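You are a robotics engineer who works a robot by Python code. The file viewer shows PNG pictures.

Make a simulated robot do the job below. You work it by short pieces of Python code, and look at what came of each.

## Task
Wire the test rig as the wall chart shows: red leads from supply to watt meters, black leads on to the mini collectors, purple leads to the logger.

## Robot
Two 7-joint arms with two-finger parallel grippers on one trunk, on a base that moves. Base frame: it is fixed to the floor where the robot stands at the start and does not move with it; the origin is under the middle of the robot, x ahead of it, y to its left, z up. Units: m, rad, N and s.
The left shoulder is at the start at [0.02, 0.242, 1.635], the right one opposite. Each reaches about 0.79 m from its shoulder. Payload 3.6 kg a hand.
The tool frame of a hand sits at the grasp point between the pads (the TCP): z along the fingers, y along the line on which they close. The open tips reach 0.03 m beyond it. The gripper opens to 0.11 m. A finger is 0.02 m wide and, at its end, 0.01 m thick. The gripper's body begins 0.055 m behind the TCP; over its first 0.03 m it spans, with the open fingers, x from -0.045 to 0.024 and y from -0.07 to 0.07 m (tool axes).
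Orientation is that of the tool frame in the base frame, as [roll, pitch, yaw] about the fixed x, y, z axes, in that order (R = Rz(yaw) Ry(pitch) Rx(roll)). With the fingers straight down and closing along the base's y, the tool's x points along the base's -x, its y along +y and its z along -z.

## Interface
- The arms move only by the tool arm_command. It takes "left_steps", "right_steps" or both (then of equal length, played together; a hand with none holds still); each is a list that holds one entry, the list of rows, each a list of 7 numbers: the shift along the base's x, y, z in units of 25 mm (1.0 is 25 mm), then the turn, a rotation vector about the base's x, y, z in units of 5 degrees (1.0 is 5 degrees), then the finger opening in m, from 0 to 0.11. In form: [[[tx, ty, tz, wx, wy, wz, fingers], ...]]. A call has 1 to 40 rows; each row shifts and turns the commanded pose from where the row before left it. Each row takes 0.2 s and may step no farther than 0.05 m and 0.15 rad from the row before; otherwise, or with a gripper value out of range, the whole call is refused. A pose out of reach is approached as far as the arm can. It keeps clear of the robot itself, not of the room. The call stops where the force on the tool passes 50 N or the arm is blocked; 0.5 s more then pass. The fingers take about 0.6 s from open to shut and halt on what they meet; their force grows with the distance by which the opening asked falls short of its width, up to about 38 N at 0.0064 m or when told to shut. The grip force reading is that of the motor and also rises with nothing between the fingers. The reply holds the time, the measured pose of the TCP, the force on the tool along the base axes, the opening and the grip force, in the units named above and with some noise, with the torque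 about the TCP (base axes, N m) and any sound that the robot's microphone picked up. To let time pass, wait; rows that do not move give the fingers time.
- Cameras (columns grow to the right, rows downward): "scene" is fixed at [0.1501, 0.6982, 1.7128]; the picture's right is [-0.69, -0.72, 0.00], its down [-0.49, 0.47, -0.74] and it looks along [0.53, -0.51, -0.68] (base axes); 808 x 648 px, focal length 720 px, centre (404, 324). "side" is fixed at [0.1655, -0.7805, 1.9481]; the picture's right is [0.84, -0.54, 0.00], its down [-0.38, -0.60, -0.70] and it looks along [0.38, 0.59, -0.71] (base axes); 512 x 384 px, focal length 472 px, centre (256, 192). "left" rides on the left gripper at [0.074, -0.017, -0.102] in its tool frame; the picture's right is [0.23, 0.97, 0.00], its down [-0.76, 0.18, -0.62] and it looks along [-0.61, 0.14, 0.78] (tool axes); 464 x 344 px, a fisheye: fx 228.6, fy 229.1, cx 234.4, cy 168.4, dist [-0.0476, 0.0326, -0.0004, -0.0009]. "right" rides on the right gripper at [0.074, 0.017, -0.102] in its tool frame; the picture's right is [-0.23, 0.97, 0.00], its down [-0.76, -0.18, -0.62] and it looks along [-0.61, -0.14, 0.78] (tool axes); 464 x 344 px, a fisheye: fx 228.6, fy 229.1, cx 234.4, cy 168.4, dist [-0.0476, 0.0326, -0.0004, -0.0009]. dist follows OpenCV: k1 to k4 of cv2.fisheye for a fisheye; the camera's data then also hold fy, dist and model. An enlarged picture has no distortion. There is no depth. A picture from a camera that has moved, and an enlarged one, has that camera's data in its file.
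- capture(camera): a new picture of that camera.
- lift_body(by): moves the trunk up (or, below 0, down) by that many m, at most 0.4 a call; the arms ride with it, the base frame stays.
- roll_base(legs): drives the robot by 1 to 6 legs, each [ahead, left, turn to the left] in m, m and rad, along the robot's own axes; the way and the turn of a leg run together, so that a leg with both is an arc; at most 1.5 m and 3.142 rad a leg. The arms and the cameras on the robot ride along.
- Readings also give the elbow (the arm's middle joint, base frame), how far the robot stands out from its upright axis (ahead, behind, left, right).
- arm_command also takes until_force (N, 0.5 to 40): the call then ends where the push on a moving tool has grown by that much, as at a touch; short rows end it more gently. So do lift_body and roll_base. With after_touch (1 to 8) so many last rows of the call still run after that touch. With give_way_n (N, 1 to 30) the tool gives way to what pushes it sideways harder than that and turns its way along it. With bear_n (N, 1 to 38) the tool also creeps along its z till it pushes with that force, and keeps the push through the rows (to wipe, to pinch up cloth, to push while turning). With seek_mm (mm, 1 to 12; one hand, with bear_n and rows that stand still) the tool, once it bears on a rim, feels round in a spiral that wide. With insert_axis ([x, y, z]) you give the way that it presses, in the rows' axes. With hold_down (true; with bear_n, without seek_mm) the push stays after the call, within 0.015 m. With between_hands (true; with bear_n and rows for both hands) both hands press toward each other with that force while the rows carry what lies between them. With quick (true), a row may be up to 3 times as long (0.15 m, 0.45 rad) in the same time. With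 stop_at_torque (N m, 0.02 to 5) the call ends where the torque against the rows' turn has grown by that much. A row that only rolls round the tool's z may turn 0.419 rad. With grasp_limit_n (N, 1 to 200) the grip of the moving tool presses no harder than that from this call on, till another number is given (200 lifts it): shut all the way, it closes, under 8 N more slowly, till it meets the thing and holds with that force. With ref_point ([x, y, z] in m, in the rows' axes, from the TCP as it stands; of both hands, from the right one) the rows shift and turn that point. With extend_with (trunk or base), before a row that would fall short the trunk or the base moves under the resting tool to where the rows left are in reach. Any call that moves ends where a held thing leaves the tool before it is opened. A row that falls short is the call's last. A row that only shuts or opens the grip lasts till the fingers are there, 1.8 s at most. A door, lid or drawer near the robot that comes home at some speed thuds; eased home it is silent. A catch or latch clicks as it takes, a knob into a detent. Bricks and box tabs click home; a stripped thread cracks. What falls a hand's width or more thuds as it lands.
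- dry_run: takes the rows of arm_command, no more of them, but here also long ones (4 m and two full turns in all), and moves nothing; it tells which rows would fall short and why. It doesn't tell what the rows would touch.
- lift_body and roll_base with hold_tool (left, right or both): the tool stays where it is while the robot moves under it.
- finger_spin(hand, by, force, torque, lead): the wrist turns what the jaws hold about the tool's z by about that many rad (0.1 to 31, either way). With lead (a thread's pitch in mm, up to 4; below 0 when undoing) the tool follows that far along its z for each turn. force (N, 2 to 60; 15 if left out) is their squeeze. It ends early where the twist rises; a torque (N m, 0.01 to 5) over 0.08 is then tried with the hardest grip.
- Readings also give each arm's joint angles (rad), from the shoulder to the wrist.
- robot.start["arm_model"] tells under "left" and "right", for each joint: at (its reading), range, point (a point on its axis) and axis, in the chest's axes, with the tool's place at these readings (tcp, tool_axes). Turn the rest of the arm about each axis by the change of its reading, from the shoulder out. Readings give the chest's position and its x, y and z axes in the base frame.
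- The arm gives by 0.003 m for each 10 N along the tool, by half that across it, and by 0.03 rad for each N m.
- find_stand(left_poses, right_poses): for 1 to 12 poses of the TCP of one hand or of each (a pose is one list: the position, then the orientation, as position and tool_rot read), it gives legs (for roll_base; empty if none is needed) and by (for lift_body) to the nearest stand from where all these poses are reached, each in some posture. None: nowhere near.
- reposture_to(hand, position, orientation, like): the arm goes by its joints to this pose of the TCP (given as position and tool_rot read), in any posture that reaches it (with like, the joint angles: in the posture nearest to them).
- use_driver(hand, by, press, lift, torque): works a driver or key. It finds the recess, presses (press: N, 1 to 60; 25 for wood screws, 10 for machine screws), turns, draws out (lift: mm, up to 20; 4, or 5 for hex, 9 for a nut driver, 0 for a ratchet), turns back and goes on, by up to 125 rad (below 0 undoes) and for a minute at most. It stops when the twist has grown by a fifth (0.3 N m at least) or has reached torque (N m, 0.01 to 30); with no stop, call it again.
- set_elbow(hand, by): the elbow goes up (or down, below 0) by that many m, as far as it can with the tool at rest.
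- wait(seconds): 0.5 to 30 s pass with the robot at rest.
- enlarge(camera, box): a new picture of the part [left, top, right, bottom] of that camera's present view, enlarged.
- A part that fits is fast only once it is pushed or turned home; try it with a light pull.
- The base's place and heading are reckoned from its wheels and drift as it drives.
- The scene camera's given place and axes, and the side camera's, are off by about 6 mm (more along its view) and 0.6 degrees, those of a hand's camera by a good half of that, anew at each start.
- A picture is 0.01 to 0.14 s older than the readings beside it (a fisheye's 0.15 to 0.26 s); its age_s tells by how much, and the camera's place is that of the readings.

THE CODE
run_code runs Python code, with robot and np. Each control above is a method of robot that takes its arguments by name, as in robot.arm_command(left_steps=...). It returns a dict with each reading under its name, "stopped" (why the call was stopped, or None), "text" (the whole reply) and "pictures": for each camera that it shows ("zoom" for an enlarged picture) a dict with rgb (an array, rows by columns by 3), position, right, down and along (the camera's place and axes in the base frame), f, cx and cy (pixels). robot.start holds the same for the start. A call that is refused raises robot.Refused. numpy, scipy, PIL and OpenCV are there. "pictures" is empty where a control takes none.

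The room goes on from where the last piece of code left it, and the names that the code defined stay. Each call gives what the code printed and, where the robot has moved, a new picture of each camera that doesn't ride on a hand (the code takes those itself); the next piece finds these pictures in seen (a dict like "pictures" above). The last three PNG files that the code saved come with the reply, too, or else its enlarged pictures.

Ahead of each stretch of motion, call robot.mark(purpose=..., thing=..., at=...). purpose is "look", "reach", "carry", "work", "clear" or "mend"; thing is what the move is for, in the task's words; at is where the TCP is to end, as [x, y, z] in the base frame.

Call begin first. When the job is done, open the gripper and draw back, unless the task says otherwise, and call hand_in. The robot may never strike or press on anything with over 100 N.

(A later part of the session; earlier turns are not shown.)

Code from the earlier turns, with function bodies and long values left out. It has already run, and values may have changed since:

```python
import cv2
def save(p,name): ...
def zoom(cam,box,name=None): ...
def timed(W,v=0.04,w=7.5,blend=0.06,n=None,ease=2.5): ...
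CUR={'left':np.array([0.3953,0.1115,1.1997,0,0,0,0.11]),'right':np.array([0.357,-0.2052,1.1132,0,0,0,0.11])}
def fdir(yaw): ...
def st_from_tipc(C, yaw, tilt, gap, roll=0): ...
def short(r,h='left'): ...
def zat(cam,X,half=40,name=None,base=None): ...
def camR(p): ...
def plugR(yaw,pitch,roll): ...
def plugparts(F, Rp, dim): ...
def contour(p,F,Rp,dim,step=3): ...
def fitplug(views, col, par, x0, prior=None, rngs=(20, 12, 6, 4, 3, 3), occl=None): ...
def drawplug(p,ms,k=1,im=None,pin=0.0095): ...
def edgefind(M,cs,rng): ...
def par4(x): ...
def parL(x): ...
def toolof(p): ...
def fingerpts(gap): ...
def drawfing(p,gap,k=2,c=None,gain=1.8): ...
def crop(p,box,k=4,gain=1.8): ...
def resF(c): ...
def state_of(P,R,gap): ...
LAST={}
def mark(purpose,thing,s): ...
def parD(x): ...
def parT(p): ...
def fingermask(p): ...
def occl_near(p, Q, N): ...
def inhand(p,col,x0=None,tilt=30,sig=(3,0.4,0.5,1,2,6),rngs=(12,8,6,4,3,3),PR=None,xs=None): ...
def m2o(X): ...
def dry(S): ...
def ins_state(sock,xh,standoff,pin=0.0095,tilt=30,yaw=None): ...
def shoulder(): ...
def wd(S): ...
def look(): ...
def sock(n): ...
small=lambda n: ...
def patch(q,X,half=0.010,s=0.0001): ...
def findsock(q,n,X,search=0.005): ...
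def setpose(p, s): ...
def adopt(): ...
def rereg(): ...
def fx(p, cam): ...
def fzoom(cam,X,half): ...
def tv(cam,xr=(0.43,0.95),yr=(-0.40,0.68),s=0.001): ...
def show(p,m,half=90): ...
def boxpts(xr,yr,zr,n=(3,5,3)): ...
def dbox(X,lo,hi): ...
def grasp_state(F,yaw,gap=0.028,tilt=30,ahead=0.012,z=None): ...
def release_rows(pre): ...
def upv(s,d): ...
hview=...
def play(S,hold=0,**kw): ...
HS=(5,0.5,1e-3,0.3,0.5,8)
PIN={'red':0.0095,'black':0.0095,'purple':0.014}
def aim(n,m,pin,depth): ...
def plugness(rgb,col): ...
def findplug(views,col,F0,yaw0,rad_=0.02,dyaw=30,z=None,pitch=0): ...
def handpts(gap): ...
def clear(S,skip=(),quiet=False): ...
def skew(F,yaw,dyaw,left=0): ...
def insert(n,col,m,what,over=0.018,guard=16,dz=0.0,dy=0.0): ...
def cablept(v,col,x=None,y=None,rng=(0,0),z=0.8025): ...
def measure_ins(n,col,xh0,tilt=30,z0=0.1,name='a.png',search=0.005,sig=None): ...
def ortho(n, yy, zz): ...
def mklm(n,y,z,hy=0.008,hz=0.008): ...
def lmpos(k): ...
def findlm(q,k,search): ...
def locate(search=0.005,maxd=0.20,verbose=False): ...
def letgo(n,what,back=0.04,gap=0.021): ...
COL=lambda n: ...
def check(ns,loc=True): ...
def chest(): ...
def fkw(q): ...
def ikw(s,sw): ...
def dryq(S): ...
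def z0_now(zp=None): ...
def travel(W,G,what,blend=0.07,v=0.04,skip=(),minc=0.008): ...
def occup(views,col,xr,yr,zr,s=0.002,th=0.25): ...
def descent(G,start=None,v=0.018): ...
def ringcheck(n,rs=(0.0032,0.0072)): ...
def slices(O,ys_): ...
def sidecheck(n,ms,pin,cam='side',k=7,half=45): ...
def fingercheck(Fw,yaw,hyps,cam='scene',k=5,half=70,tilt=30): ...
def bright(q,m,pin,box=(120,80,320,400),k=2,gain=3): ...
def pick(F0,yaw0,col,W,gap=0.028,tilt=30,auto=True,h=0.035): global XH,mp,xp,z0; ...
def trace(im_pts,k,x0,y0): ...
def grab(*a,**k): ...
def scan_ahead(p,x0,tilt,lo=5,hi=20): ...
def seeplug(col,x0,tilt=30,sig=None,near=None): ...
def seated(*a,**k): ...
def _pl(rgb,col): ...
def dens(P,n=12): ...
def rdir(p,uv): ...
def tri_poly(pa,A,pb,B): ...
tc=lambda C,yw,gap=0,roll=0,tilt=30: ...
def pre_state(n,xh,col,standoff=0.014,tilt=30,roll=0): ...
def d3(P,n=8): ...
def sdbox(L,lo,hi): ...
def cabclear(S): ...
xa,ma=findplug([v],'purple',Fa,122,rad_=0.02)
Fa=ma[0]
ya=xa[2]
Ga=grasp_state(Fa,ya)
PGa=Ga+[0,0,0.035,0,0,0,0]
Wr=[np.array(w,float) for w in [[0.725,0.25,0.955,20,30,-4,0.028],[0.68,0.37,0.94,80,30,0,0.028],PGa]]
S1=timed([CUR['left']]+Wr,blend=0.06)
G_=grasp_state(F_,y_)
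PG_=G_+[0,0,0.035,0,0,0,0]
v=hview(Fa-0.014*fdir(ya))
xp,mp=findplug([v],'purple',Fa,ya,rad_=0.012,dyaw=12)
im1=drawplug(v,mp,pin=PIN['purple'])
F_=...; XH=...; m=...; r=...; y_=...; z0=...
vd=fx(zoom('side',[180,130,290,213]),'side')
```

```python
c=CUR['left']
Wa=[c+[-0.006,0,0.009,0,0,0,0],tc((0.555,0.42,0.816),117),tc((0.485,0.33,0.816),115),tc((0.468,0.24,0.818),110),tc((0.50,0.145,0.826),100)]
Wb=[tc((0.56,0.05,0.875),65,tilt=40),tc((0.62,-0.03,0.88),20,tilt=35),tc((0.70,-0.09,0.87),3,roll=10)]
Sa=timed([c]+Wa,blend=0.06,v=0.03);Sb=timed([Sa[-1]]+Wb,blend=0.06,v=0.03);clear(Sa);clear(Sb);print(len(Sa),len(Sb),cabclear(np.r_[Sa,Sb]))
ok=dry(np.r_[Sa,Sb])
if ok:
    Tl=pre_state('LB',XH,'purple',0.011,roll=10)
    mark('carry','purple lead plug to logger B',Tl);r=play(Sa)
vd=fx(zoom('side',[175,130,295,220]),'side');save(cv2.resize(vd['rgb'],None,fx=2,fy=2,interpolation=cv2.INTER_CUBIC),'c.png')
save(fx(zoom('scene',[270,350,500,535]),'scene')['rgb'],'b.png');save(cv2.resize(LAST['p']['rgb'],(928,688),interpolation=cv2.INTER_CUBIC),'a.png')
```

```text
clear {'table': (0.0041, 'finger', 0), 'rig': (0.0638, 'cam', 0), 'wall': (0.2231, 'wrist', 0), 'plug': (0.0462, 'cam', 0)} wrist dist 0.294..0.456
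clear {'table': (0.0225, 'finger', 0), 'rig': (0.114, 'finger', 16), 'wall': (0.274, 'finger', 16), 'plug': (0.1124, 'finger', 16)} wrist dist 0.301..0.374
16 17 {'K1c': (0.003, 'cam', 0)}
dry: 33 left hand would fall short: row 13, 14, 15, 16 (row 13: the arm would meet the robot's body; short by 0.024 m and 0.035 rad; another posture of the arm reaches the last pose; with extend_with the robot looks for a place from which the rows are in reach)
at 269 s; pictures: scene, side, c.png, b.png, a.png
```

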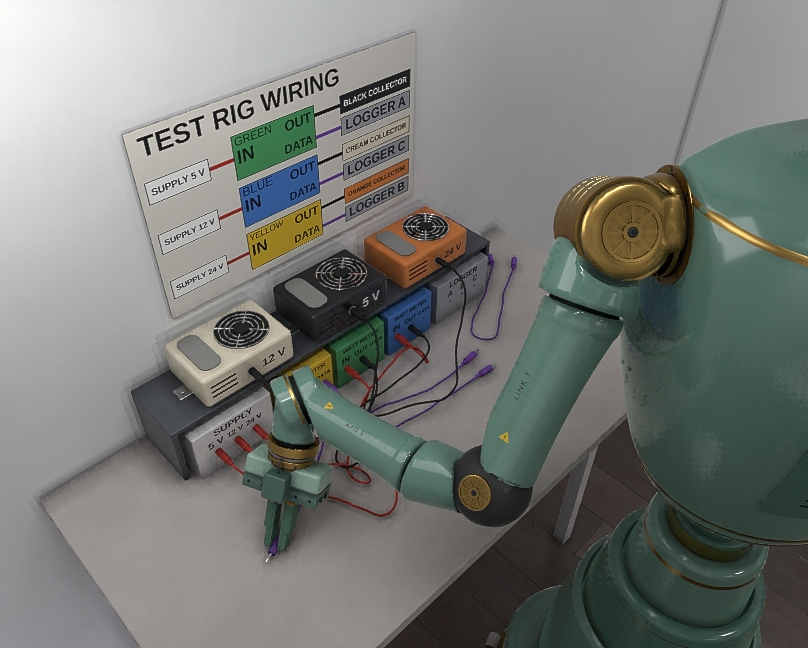

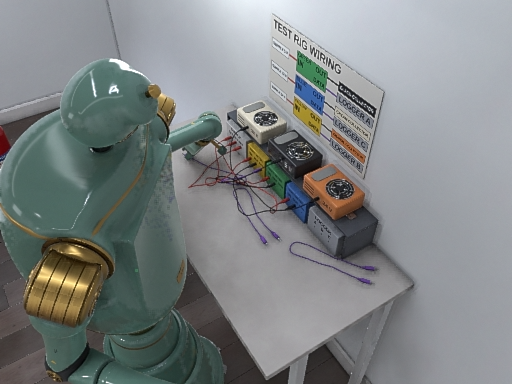

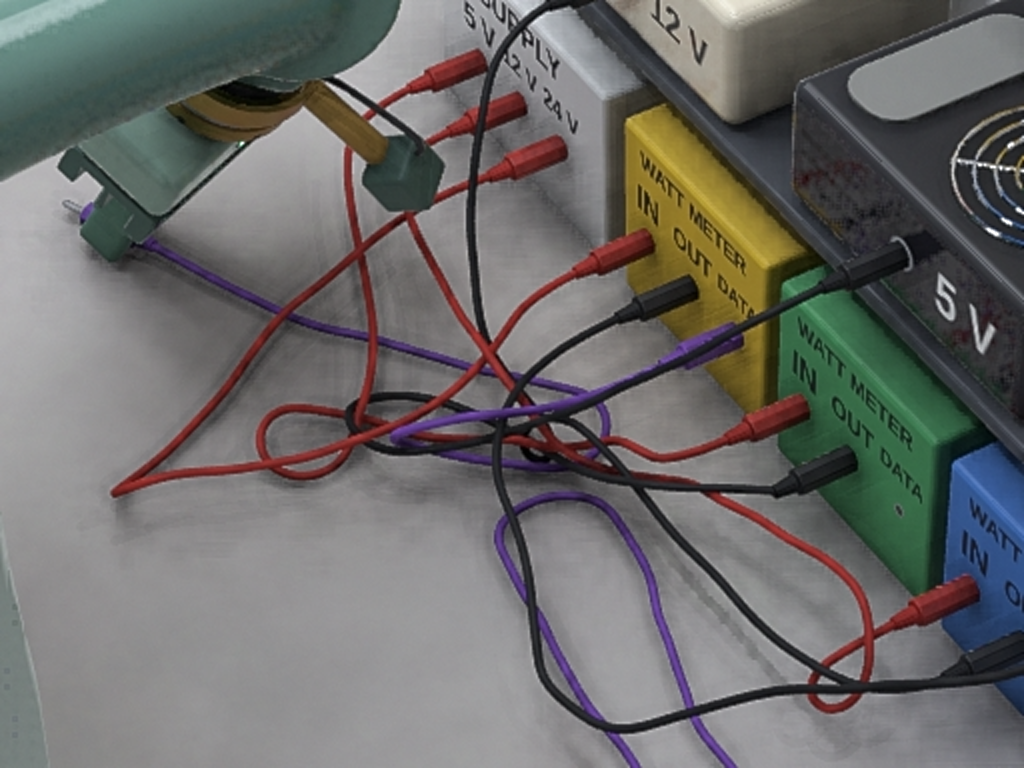

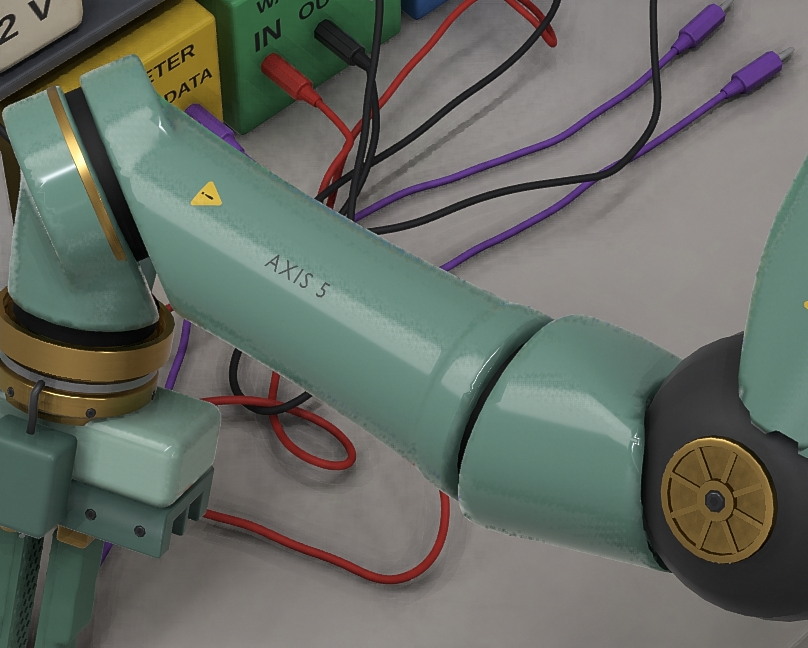

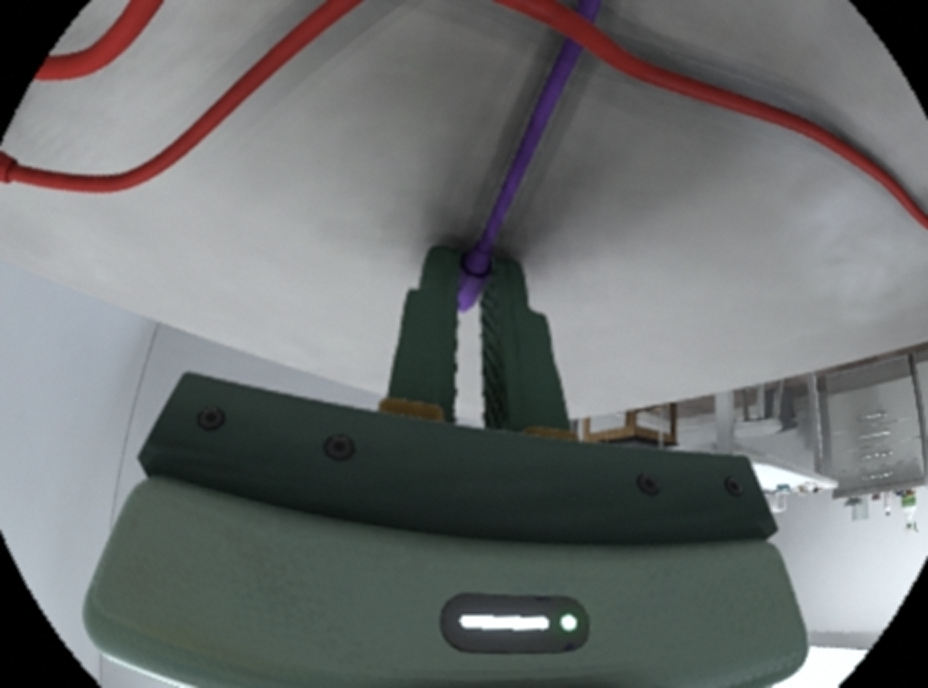

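```python
for k,(Wa,Wb) in enumerate([
 ([c+[-0.006,0,0.009,0,0,0,0],tc((0.555,0.42,0.816),117),tc((0.495,0.34,0.816),117),tc((0.49,0.26,0.818),117),tc((0.53,0.17,0.826),110)],[tc((0.58,0.07,0.87),70,tilt=35),tc((0.63,-0.02,0.88),20,tilt=33),tc((0.70,-0.09,0.87),3,roll=10)]),
 ([c+[-0.006,0,0.009,0,0,0,0],tc((0.555,0.42,0.816),117),tc((0.495,0.34,0.816),120),tc((0.485,0.26,0.818),125),tc((0.52,0.17,0.826),125)],[tc((0.58,0.07,0.87),80,tilt=35),tc((0.63,-0.02,0.88),25,tilt=33),tc((0.70,-0.09,0.87),3,roll=10)]),
 ([c+[-0.006,0,0.009,0,0,0,0],tc((0.555,0.42,0.816),117),tc((0.50,0.34,0.816),112),tc((0.50,0.26,0.818),108),tc((0.54,0.17,0.826),100)],[tc((0.59,0.07,0.87),65,tilt=35),tc((0.63,-0.02,0.88),20,tilt=33),tc((0.70,-0.09,0.87),3,roll=10)])]):
    Sa=timed([c]+Wa,blend=0.06,v=0.03);Sb=timed([Sa[-1]]+Wb,blend=0.06,v=0.03);clear(np.r_[Sa,Sb]);print(k,len(Sa),len(Sb),cabclear(np.r_[Sa,Sb]));dry(np.r_[Sa,Sb])
save(vd['rgb'],'a.png')
```

```text
clear {'table': (0.0042, 'finger', 0), 'rig': (0.0638, 'cam', 0), 'wall': (0.2231, 'wrist', 0), 'plug': (0.0462, 'cam', 0)} wrist dist 0.306..0.456
0 15 18 {'K1c': (0.003, 'cam', 0)}
dry: 33 left hand would fall short: row 13, 14, 16, 17, 18, 19, 20, 21, 22, 23, 24, 25, 26, 27, 28, 29, 30, 31, 32 (row 13: joint 2, 3 at its end (1 is at the shoulder); short by 0.029 m and 0.035 rad; another posture of the arm reaches the last pose; with extend_with the robot looks for a place from which the rows are in reach)
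clear {'table': (0.0041, 'finger', 0), 'rig': (0.0638, 'cam', 0), 'wall': (0.2231, 'wrist', 0), 'plug': (0.0462, 'cam', 0)} wrist dist 0.310..0.456
1 15 19 {'K1c': (0.003, 'cam', 0)}
dry: 34 left hand would fall short: row 14, 16, 17, 18, 19, 20, 21, 22, 23, 24, 25, 26, 27, 28, 29, 30, 31, 32, 33 (row 14: joint 2, 3 at its end (1 is at the shoulder); short by 0.015 m and 0.0 rad; another posture of the arm reaches the last pose; with extend_with the robot looks for a place from which the rows are in reach)
clear {'table': (0.0041, 'finger', 0), 'rig': (0.0638, 'cam', 0), 'wall': (0.2231, 'wrist', 0), 'plug': (0.0462, 'cam', 0)} wrist dist 0.303..0.456
2 15 17 {'K1c': (0.003, 'cam', 0)}
dry: 32 left hand would fall short: row 13, 14, 15 (row 13: the arm would meet the robot's body; short by 0.009 m and 0.017 rad; another posture of the arm reaches the last pose; with extend_with the robot looks for a place from which the rows are in reach)
at 269 s; pictures: scene, side, a.png
```

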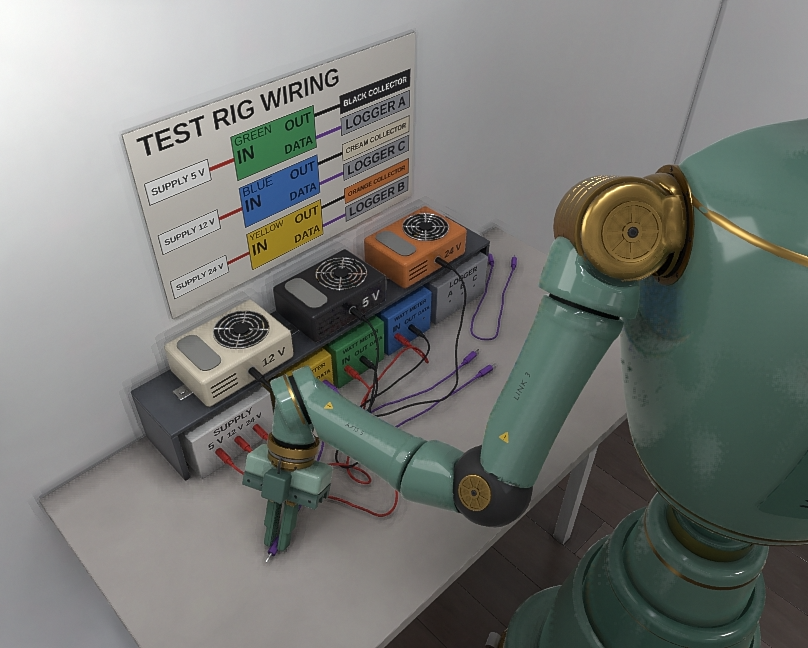

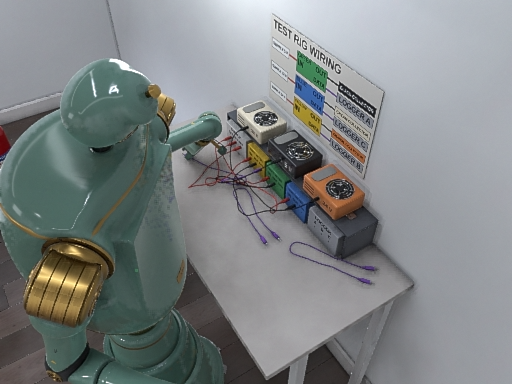

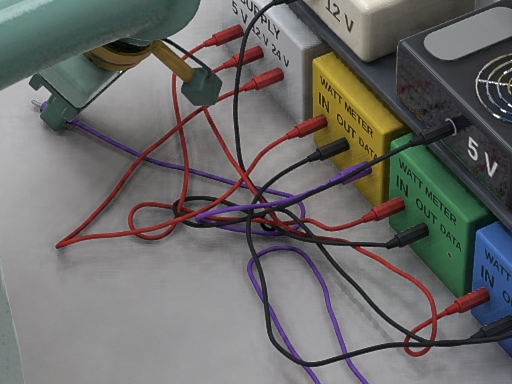

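```python
good=[]
for k,(ys_,vv) in enumerate([((112,105,95,82,55,20),0.03),((112,102,88,72,45,15),0.03),((115,110,102,90,60,20),0.024),((110,95,80,65,40,15),0.03)]):
    Wa=[c+[-0.006,0,0.009,0,0,0,0],tc((0.555,0.42,0.816),ys_[0]),tc((0.495,0.34,0.816),ys_[1]),tc((0.49,0.26,0.818),ys_[2]),tc((0.535,0.165,0.83),ys_[3])]
    Wb=[tc((0.58,0.07,0.865),ys_[4],tilt=38),tc((0.63,-0.02,0.88),ys_[5],tilt=33),tc((0.70,-0.09,0.87),3,roll=10)]
    Sa=timed([c]+Wa,blend=0.06,v=vv);Sb=timed([Sa[-1]]+Wb,blend=0.06,v=0.03);clear(np.r_[Sa,Sb]);print(k,len(Sa),len(Sb),cabclear(np.r_[Sa,Sb]))
    if dry(np.r_[Sa,Sb][:40]): good.append((k,Sa,Sb))
save(vd['rgb'],'a.png')
```

```text
clear {'table': (0.0039, 'finger', 0), 'rig': (0.0636, 'cam', 0), 'wall': (0.2229, 'wrist', 0), 'plug': (0.046, 'cam', 0)} wrist dist 0.290..0.456
0 16 14 {'K1c': (0.002, 'cam', 0)}
dry: 30 every row is in reach
clear {'table': (0.0039, 'finger', 0), 'rig': (0.0636, 'cam', 0), 'wall': (0.2229, 'wrist', 0), 'plug': (0.046, 'cam', 0)} wrist dist 0.286..0.456
1 16 14 {'K1c': (0.002, 'cam', 0)}
dry: 30 every row is in reach
clear {'table': (0.0031, 'finger', 0), 'rig': (0.0629, 'cam', 0), 'wall': (0.2224, 'wrist', 0), 'plug': (0.0452, 'cam', 0)} wrist dist 0.294..0.457
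2 19 15 {'K1c': (0.002, 'cam', 0)}
dry: 34 every row is in reach
clear {'table': (0.0039, 'finger', 0), 'rig': (0.0636, 'cam', 0), 'wall': (0.2229, 'wrist', 0), 'plug': (0.046, 'cam', 0)} wrist dist 0.283..0.456
3 16 13 {'K1c': (0.002, 'cam', 0)}
dry: 29 every row is in reach
at 269 s; pictures: scene, side, a.png
```

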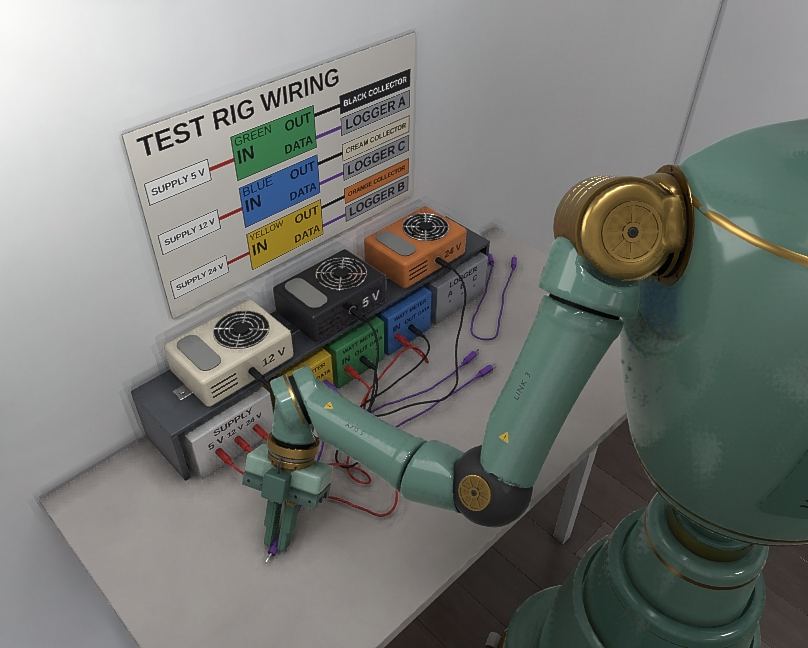

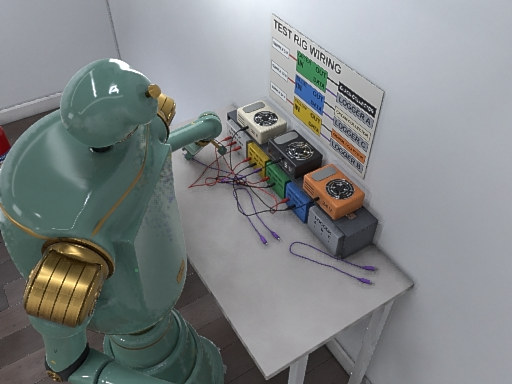

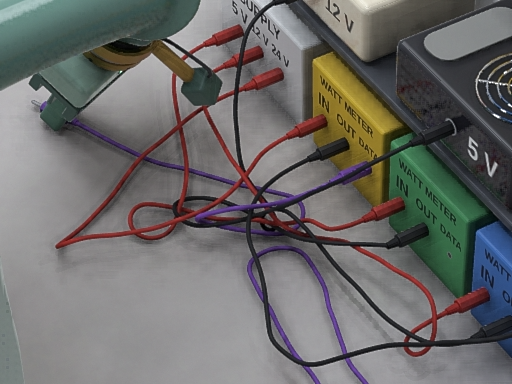

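```python
k,Sa,Sb=good[0]
Tl=pre_state('LB',XH,'purple',0.011,roll=10)
mark('carry','purple lead plug to logger B',Tl);r=play(Sa)
vd=fx(zoom('side',[175,130,295,220]),'side');save(cv2.resize(vd['rgb'],None,fx=2,fy=2,interpolation=cv2.INTER_CUBIC),'c.png')
save(fx(zoom('scene',[270,350,500,535]),'scene')['rgb'],'b.png');save(cv2.resize(LAST['p']['rgb'],(928,688),interpolation=cv2.INTER_CUBIC),'a.png')
```

```text
t=272.9 rows=16 stop=None F=[0.3, -0.3, -1.1] gap=0.0099 grip=37.9 q=[-0.65 -0.14  0.1   2.33  0.26 -2.23  2.66] off [ 1.  -0.4  0.6  0.2 -0.   0.2] chest z 1.2956
  >> stops so far: 1, the hardest at 63 N
at 273 s; pictures: scene, side, c.png, b.png, a.png
```

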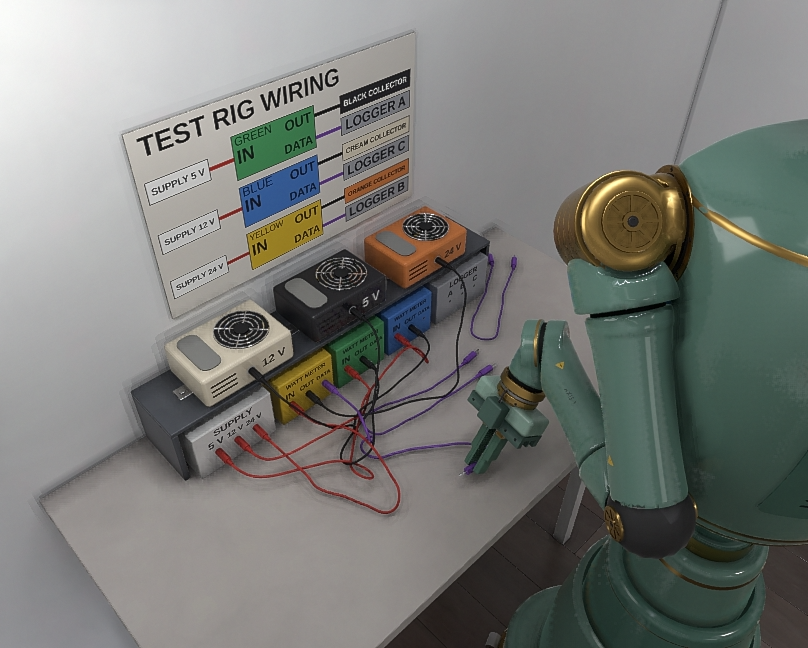

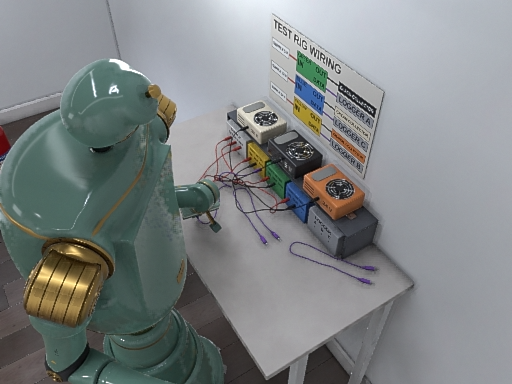

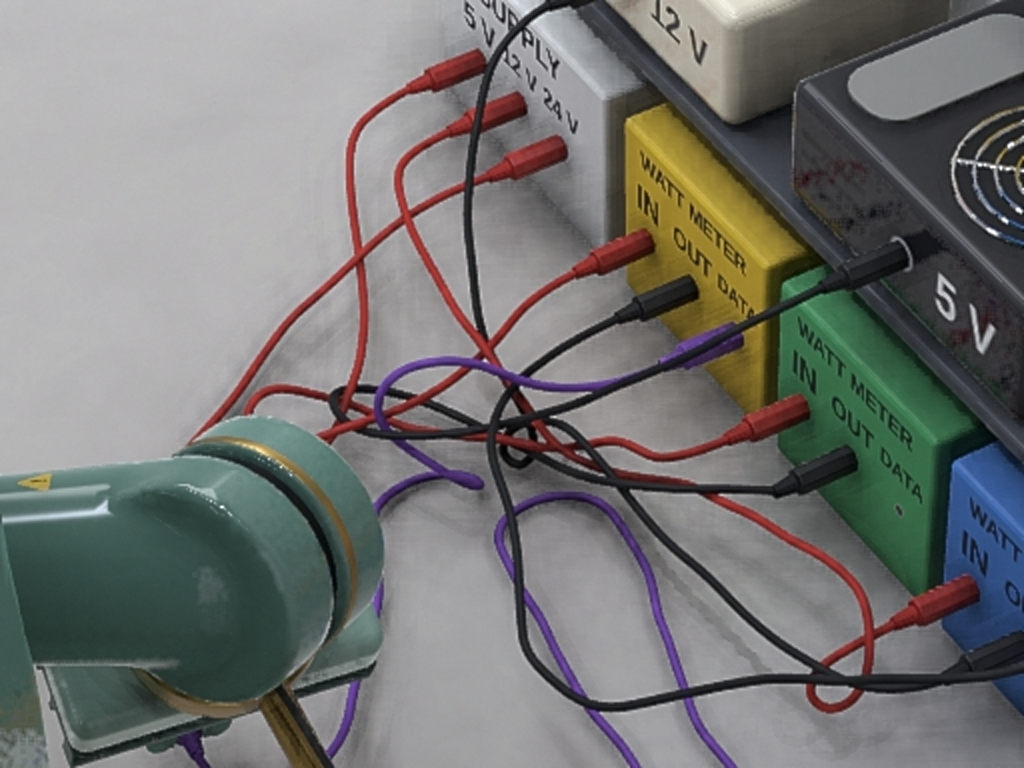

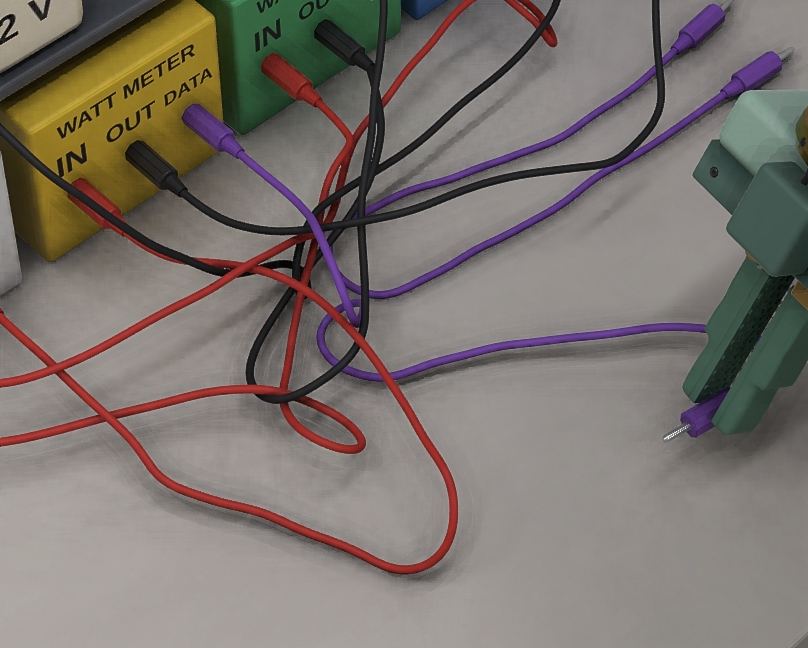

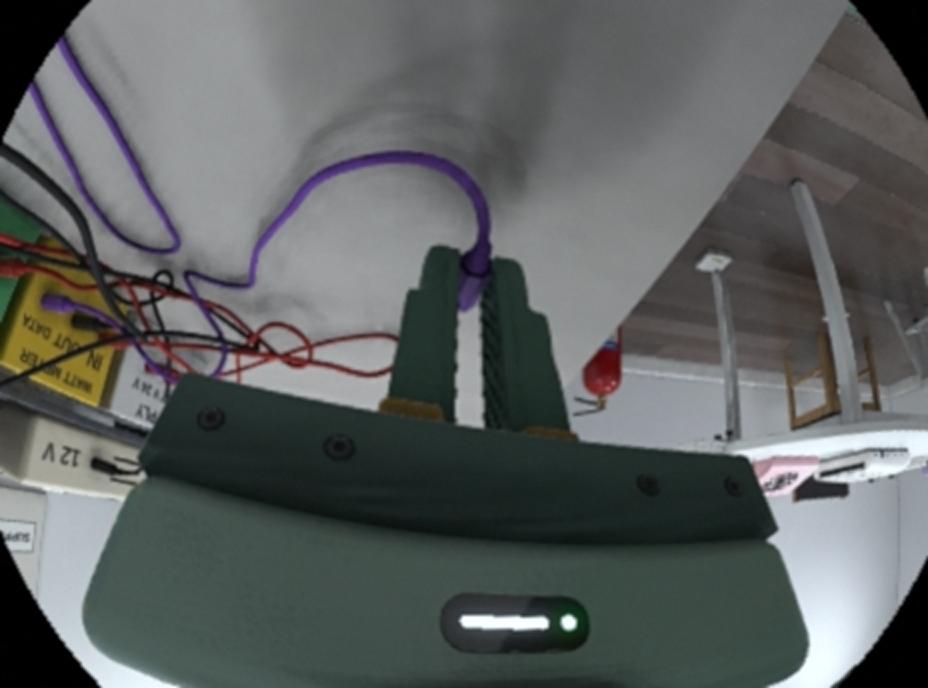

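```python
for ro in (0,5,10,15):
    T=pre_state('LB',XH,'purple',0.011,roll=ro);print(ro,cabclear([T,T+[0.025,0,0,0,0,0,0]]))
Tl=pre_state('LB',XH,'purple',0.011,roll=8)
Wb=[tc((0.575,0.07,0.862),55,tilt=38),tc((0.625,-0.025,0.875),20,tilt=33),tc((0.70,-0.098,0.862),2,roll=7)]
Sb=timed([CUR['left']]+Wb,blend=0.06,v=0.03);print(cabclear(Sb))
r=travel(Wb,Tl,('carry','purple lead plug to logger B'),blend=0.06,v=0.03)
vd=fx(zoom('side',[195,150,335,255]),'side');save(cv2.resize(vd['rgb'],None,fx=2,fy=2,interpolation=cv2.INTER_CUBIC),'c.png')
save(fx(zoom('scene',[290,290,530,482]),'scene')['rgb'],'b.png');save(cv2.resize(LAST['p']['rgb'],(928,688),interpolation=cv2.INTER_CUBIC),'a.png')
```

```text
0 {'K3': (0.004, 'palm', 1)}
5 {'K3': (0.011, 'palm', 1)}
10 {'K3': (0.018, 'palm', 1)}
15 {'K3': (0.026, 'palm', 1)}
{}
clear {'table': (0.0266, 'finger', 0), 'rig': (0.0326, 'finger', 14), 'wall': (0.1926, 'finger', 14), 'plug': (0.0427, 'back', 14)} wrist dist 0.293..0.438
t=276.3 rows=14 stop=None F=[0.6, 1.0, -0.5] gap=0.0099 grip=38.0 q=[ 0.07  0.18 -0.45  1.99  0.43 -2.24  1.84] off [ 0.8 -0.5  1.2  0.2 -0.   0. ] chest z 1.2959
  >> stops so far: 1, the hardest at 63 N
at 276 s; pictures: scene, side, c.png, b.png, a.png
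```

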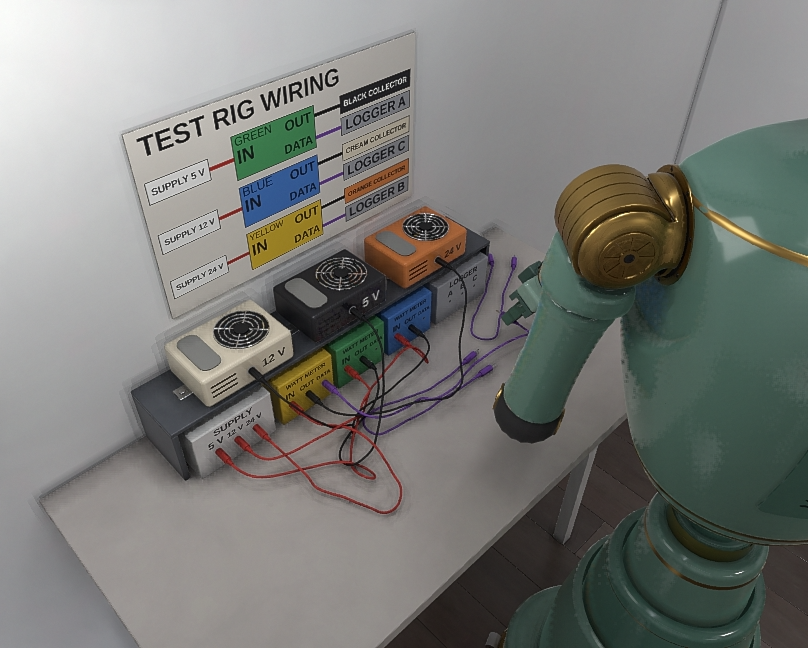

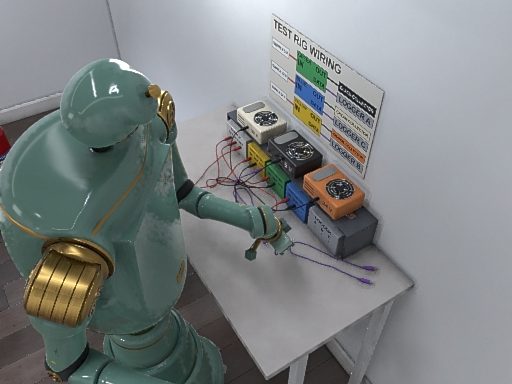

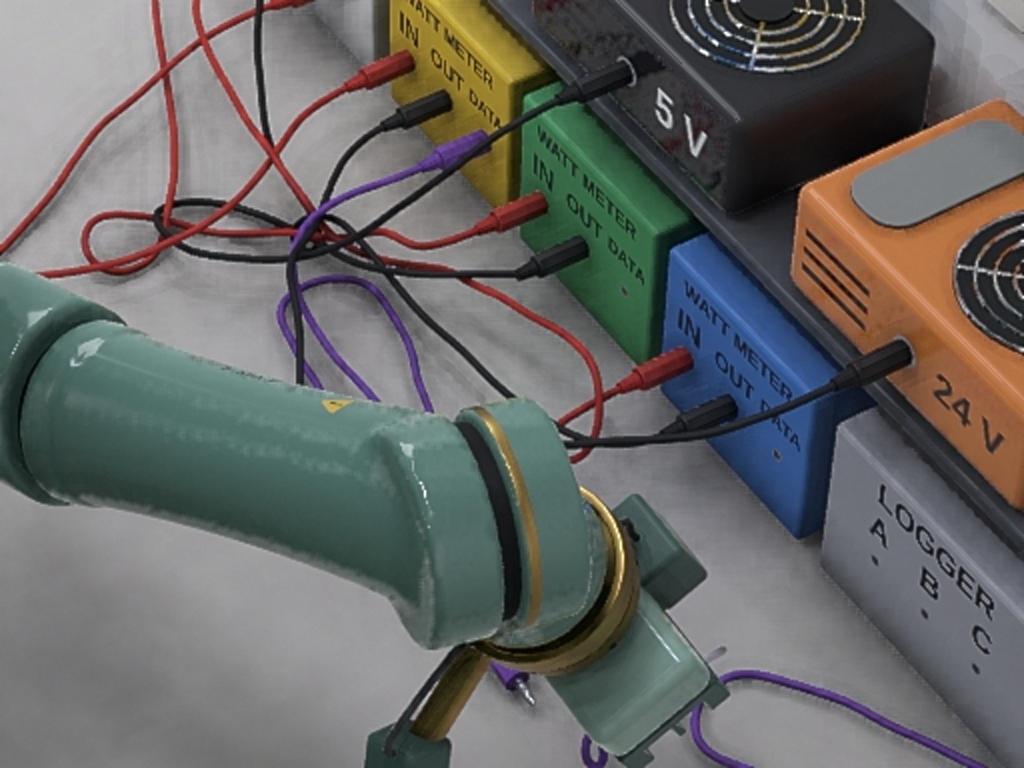

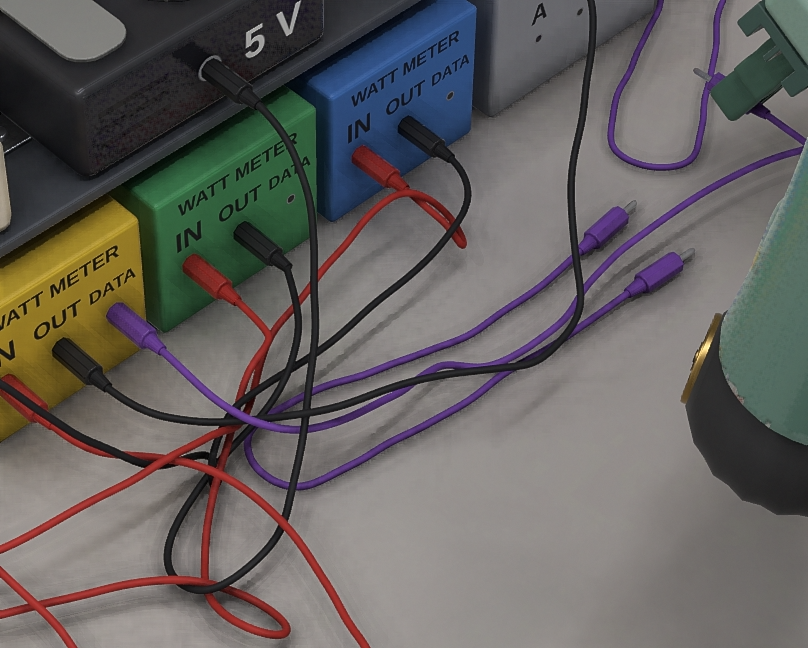

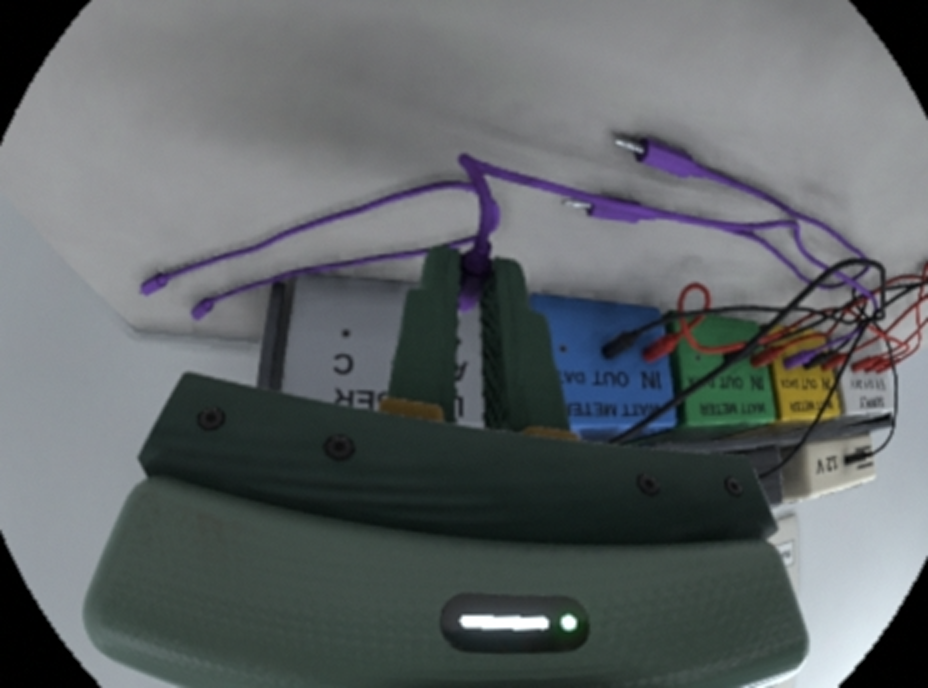

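```python
r=travel([Tl+[-0.02,0,0.002,0,0,0,0],Tl],None,('carry','purple lead plug to logger B'),blend=0.03,v=0.025)
if r is not None:
    XH,m=measure_ins('LB','purple',XH,z0=z0,sig=HS)
    save(np.hstack([cv2.resize(sidecheck('LB',[m],PIN['purple']),(480,480)),cv2.resize(sidecheck('LB',[m],PIN['purple'],cam='scene',k=4,half=80),(480,480)),cv2.resize(ringcheck('LB',(0.00225,0.003)),(480,480))]),'b.png')
```

```text
clear {'table': (0.0312, 'finger', 5), 'rig': (0.0326, 'finger', 5), 'wall': (0.1926, 'finger', 5), 'plug': (0.0427, 'back', 5)} wrist dist 0.379..0.438
t=278.0 rows=6 stop=None F=[-1.2, -0.1, 1.2] gap=0.0099 grip=38.1 q=[ 0.26  0.28 -0.45  1.72  0.48 -2.02  1.74] off [-0.   1.4  0.3  0.1 -0.  -0.2] chest z 1.2957
  >> stops so far: 1, the hardest at 63 N
rig shift mm/deg [ 0.84 -0.93  0.12  0.45  0.06 -0.14] sd [0.51 0.1  0.21] sockets ['Bdata', 'LC'] labels 6 res max 2.9
in hand [15.07  0.06  0.85  0.12  2.4   0.42] (79, 173, 0.31) scan 15.8
in hand [16.19  0.18  0.35 -0.03  3.12  0.15] (82, 175, 0.37) scan 15.8
socket - tip mm [11.94 -1.57 -0.77]
anchor [[-1.7, -0.1]]
anchor []
at 278 s; pictures: scene, side, a.png, b.png
```

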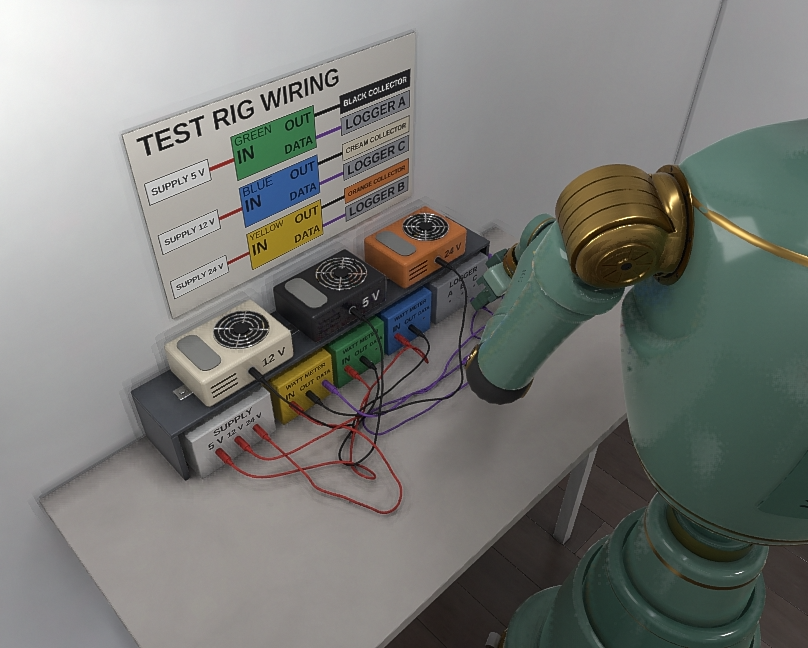

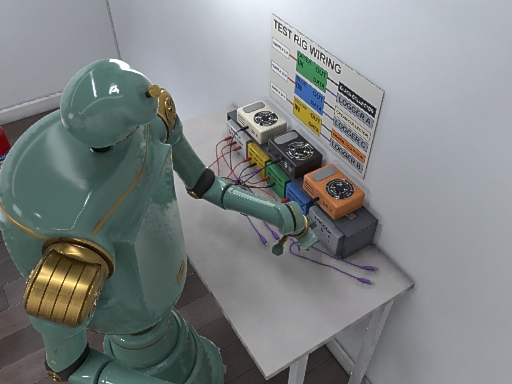

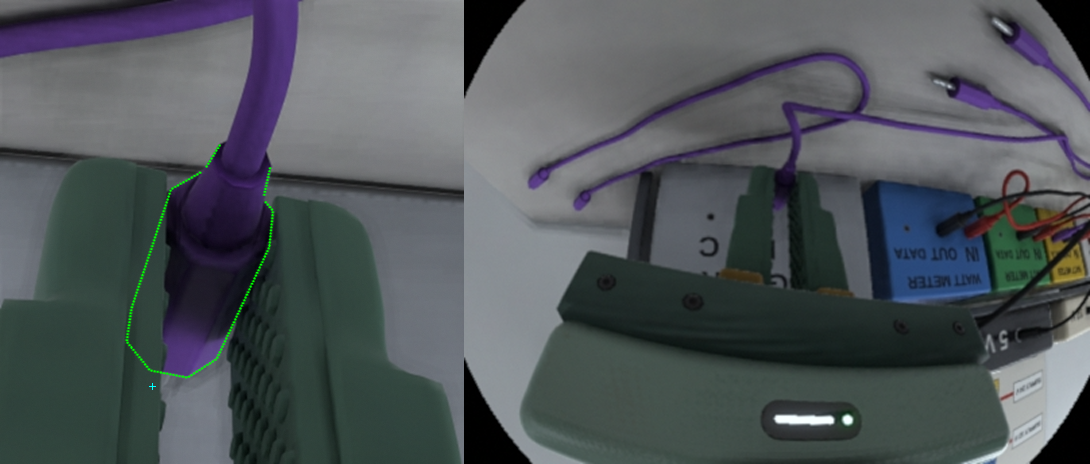

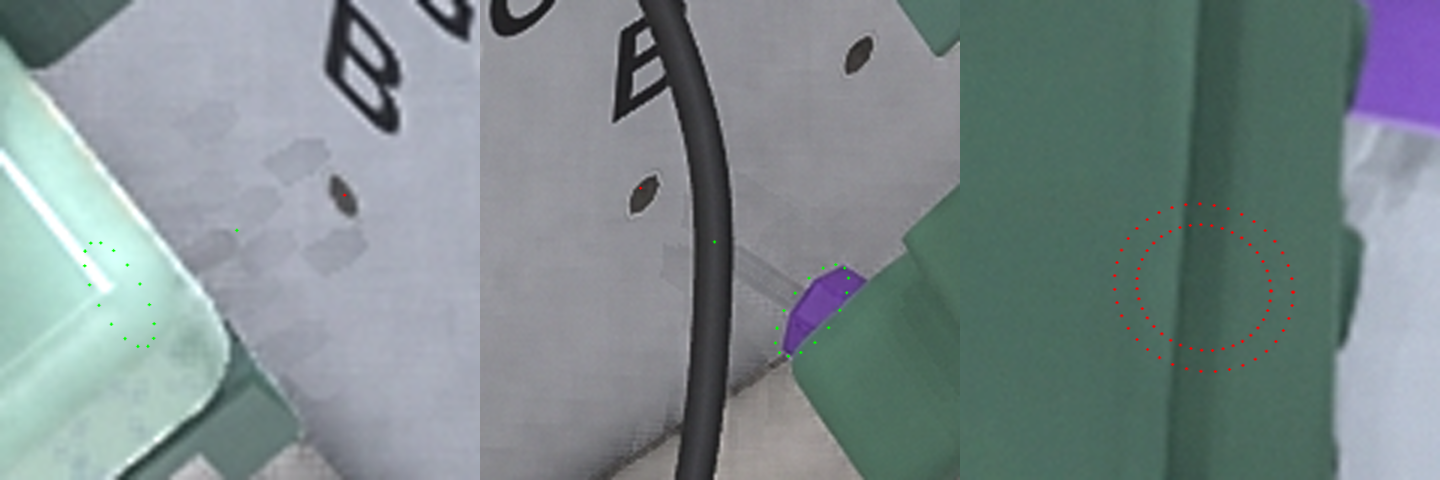

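```python
r=insert('LB','purple',m,'purple lead plug into logger B')
d=seated('LB','purple',XH,sig=HS)
if 'snap' in r['text']:
    letgo('LB','purple lead plug in logger B',gap=0.021,back=0.045)
    save(check(['LB']),'c.png')
save(cv2.resize(LAST['p']['rgb'],(928,688),interpolation=cv2.INTER_CUBIC),'a.png')
save(tv('side',xr=(0.58,0.96),yr=(-0.36,0.26),s=0.0005),'b.png')
```

```text
t=281.9 rows=20 stop=stopped in row 16 (left hand): the force on the tool changed by as much as was asked; the commanded pose now lies on the row's line, as far along as the tool got F=[-6.1, 2.9, 3.6] gap=0.0099 grip=37.8 q=[ 0.32  0.29 -0.43  1.63  0.49 -1.97  1.68] off [-17.3   0.6  -0.5   0.1  -0.3   0.1] chest z 1.2958
  >> heard: snap
  >> stops so far: 1, the hardest at 63 N
   resynced
short of home mm [-0.7 -0.9 -0.1]
rig shift mm/deg [ 0.33 -0.08 -0.39 -0.2   0.1  -0.46] sd [0.38 0.08 0.18] sockets ['Bdata', 'LA', 'LC'] labels 6 res max 3.0
in hand [16.24  0.24  0.35  0.03  3.29  0.41] (84, 175, 0.43) scan 16.8
socket - plug front mm [-1.1  -0.18  0.28]
t=283.6 rows=6 stop=None F=[0.4, 0.5, -0.4] gap=0.021 grip=0.1 q=[ 0.27  0.22 -0.38  1.79  0.51 -2.16  1.71] off [-0.7  0.3 -1.9 -0.   0.3 -0.4] chest z 1.2941
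  >> stops so far: 1, the hardest at 63 N
rig shift mm/deg [-0.91 -1.01  2.01  0.14  0.11 -0.08] sd [0.49 0.1  0.29] sockets ['Bdata', 'LA', 'LC'] labels 6 res max 3.0
   LB out by mm / yaw / pitch / roll [-0.5 -1.1  2.8  1.9] (182, 186, 0.88)
at 284 s; pictures: scene, side, c.png, a.png, b.png
```

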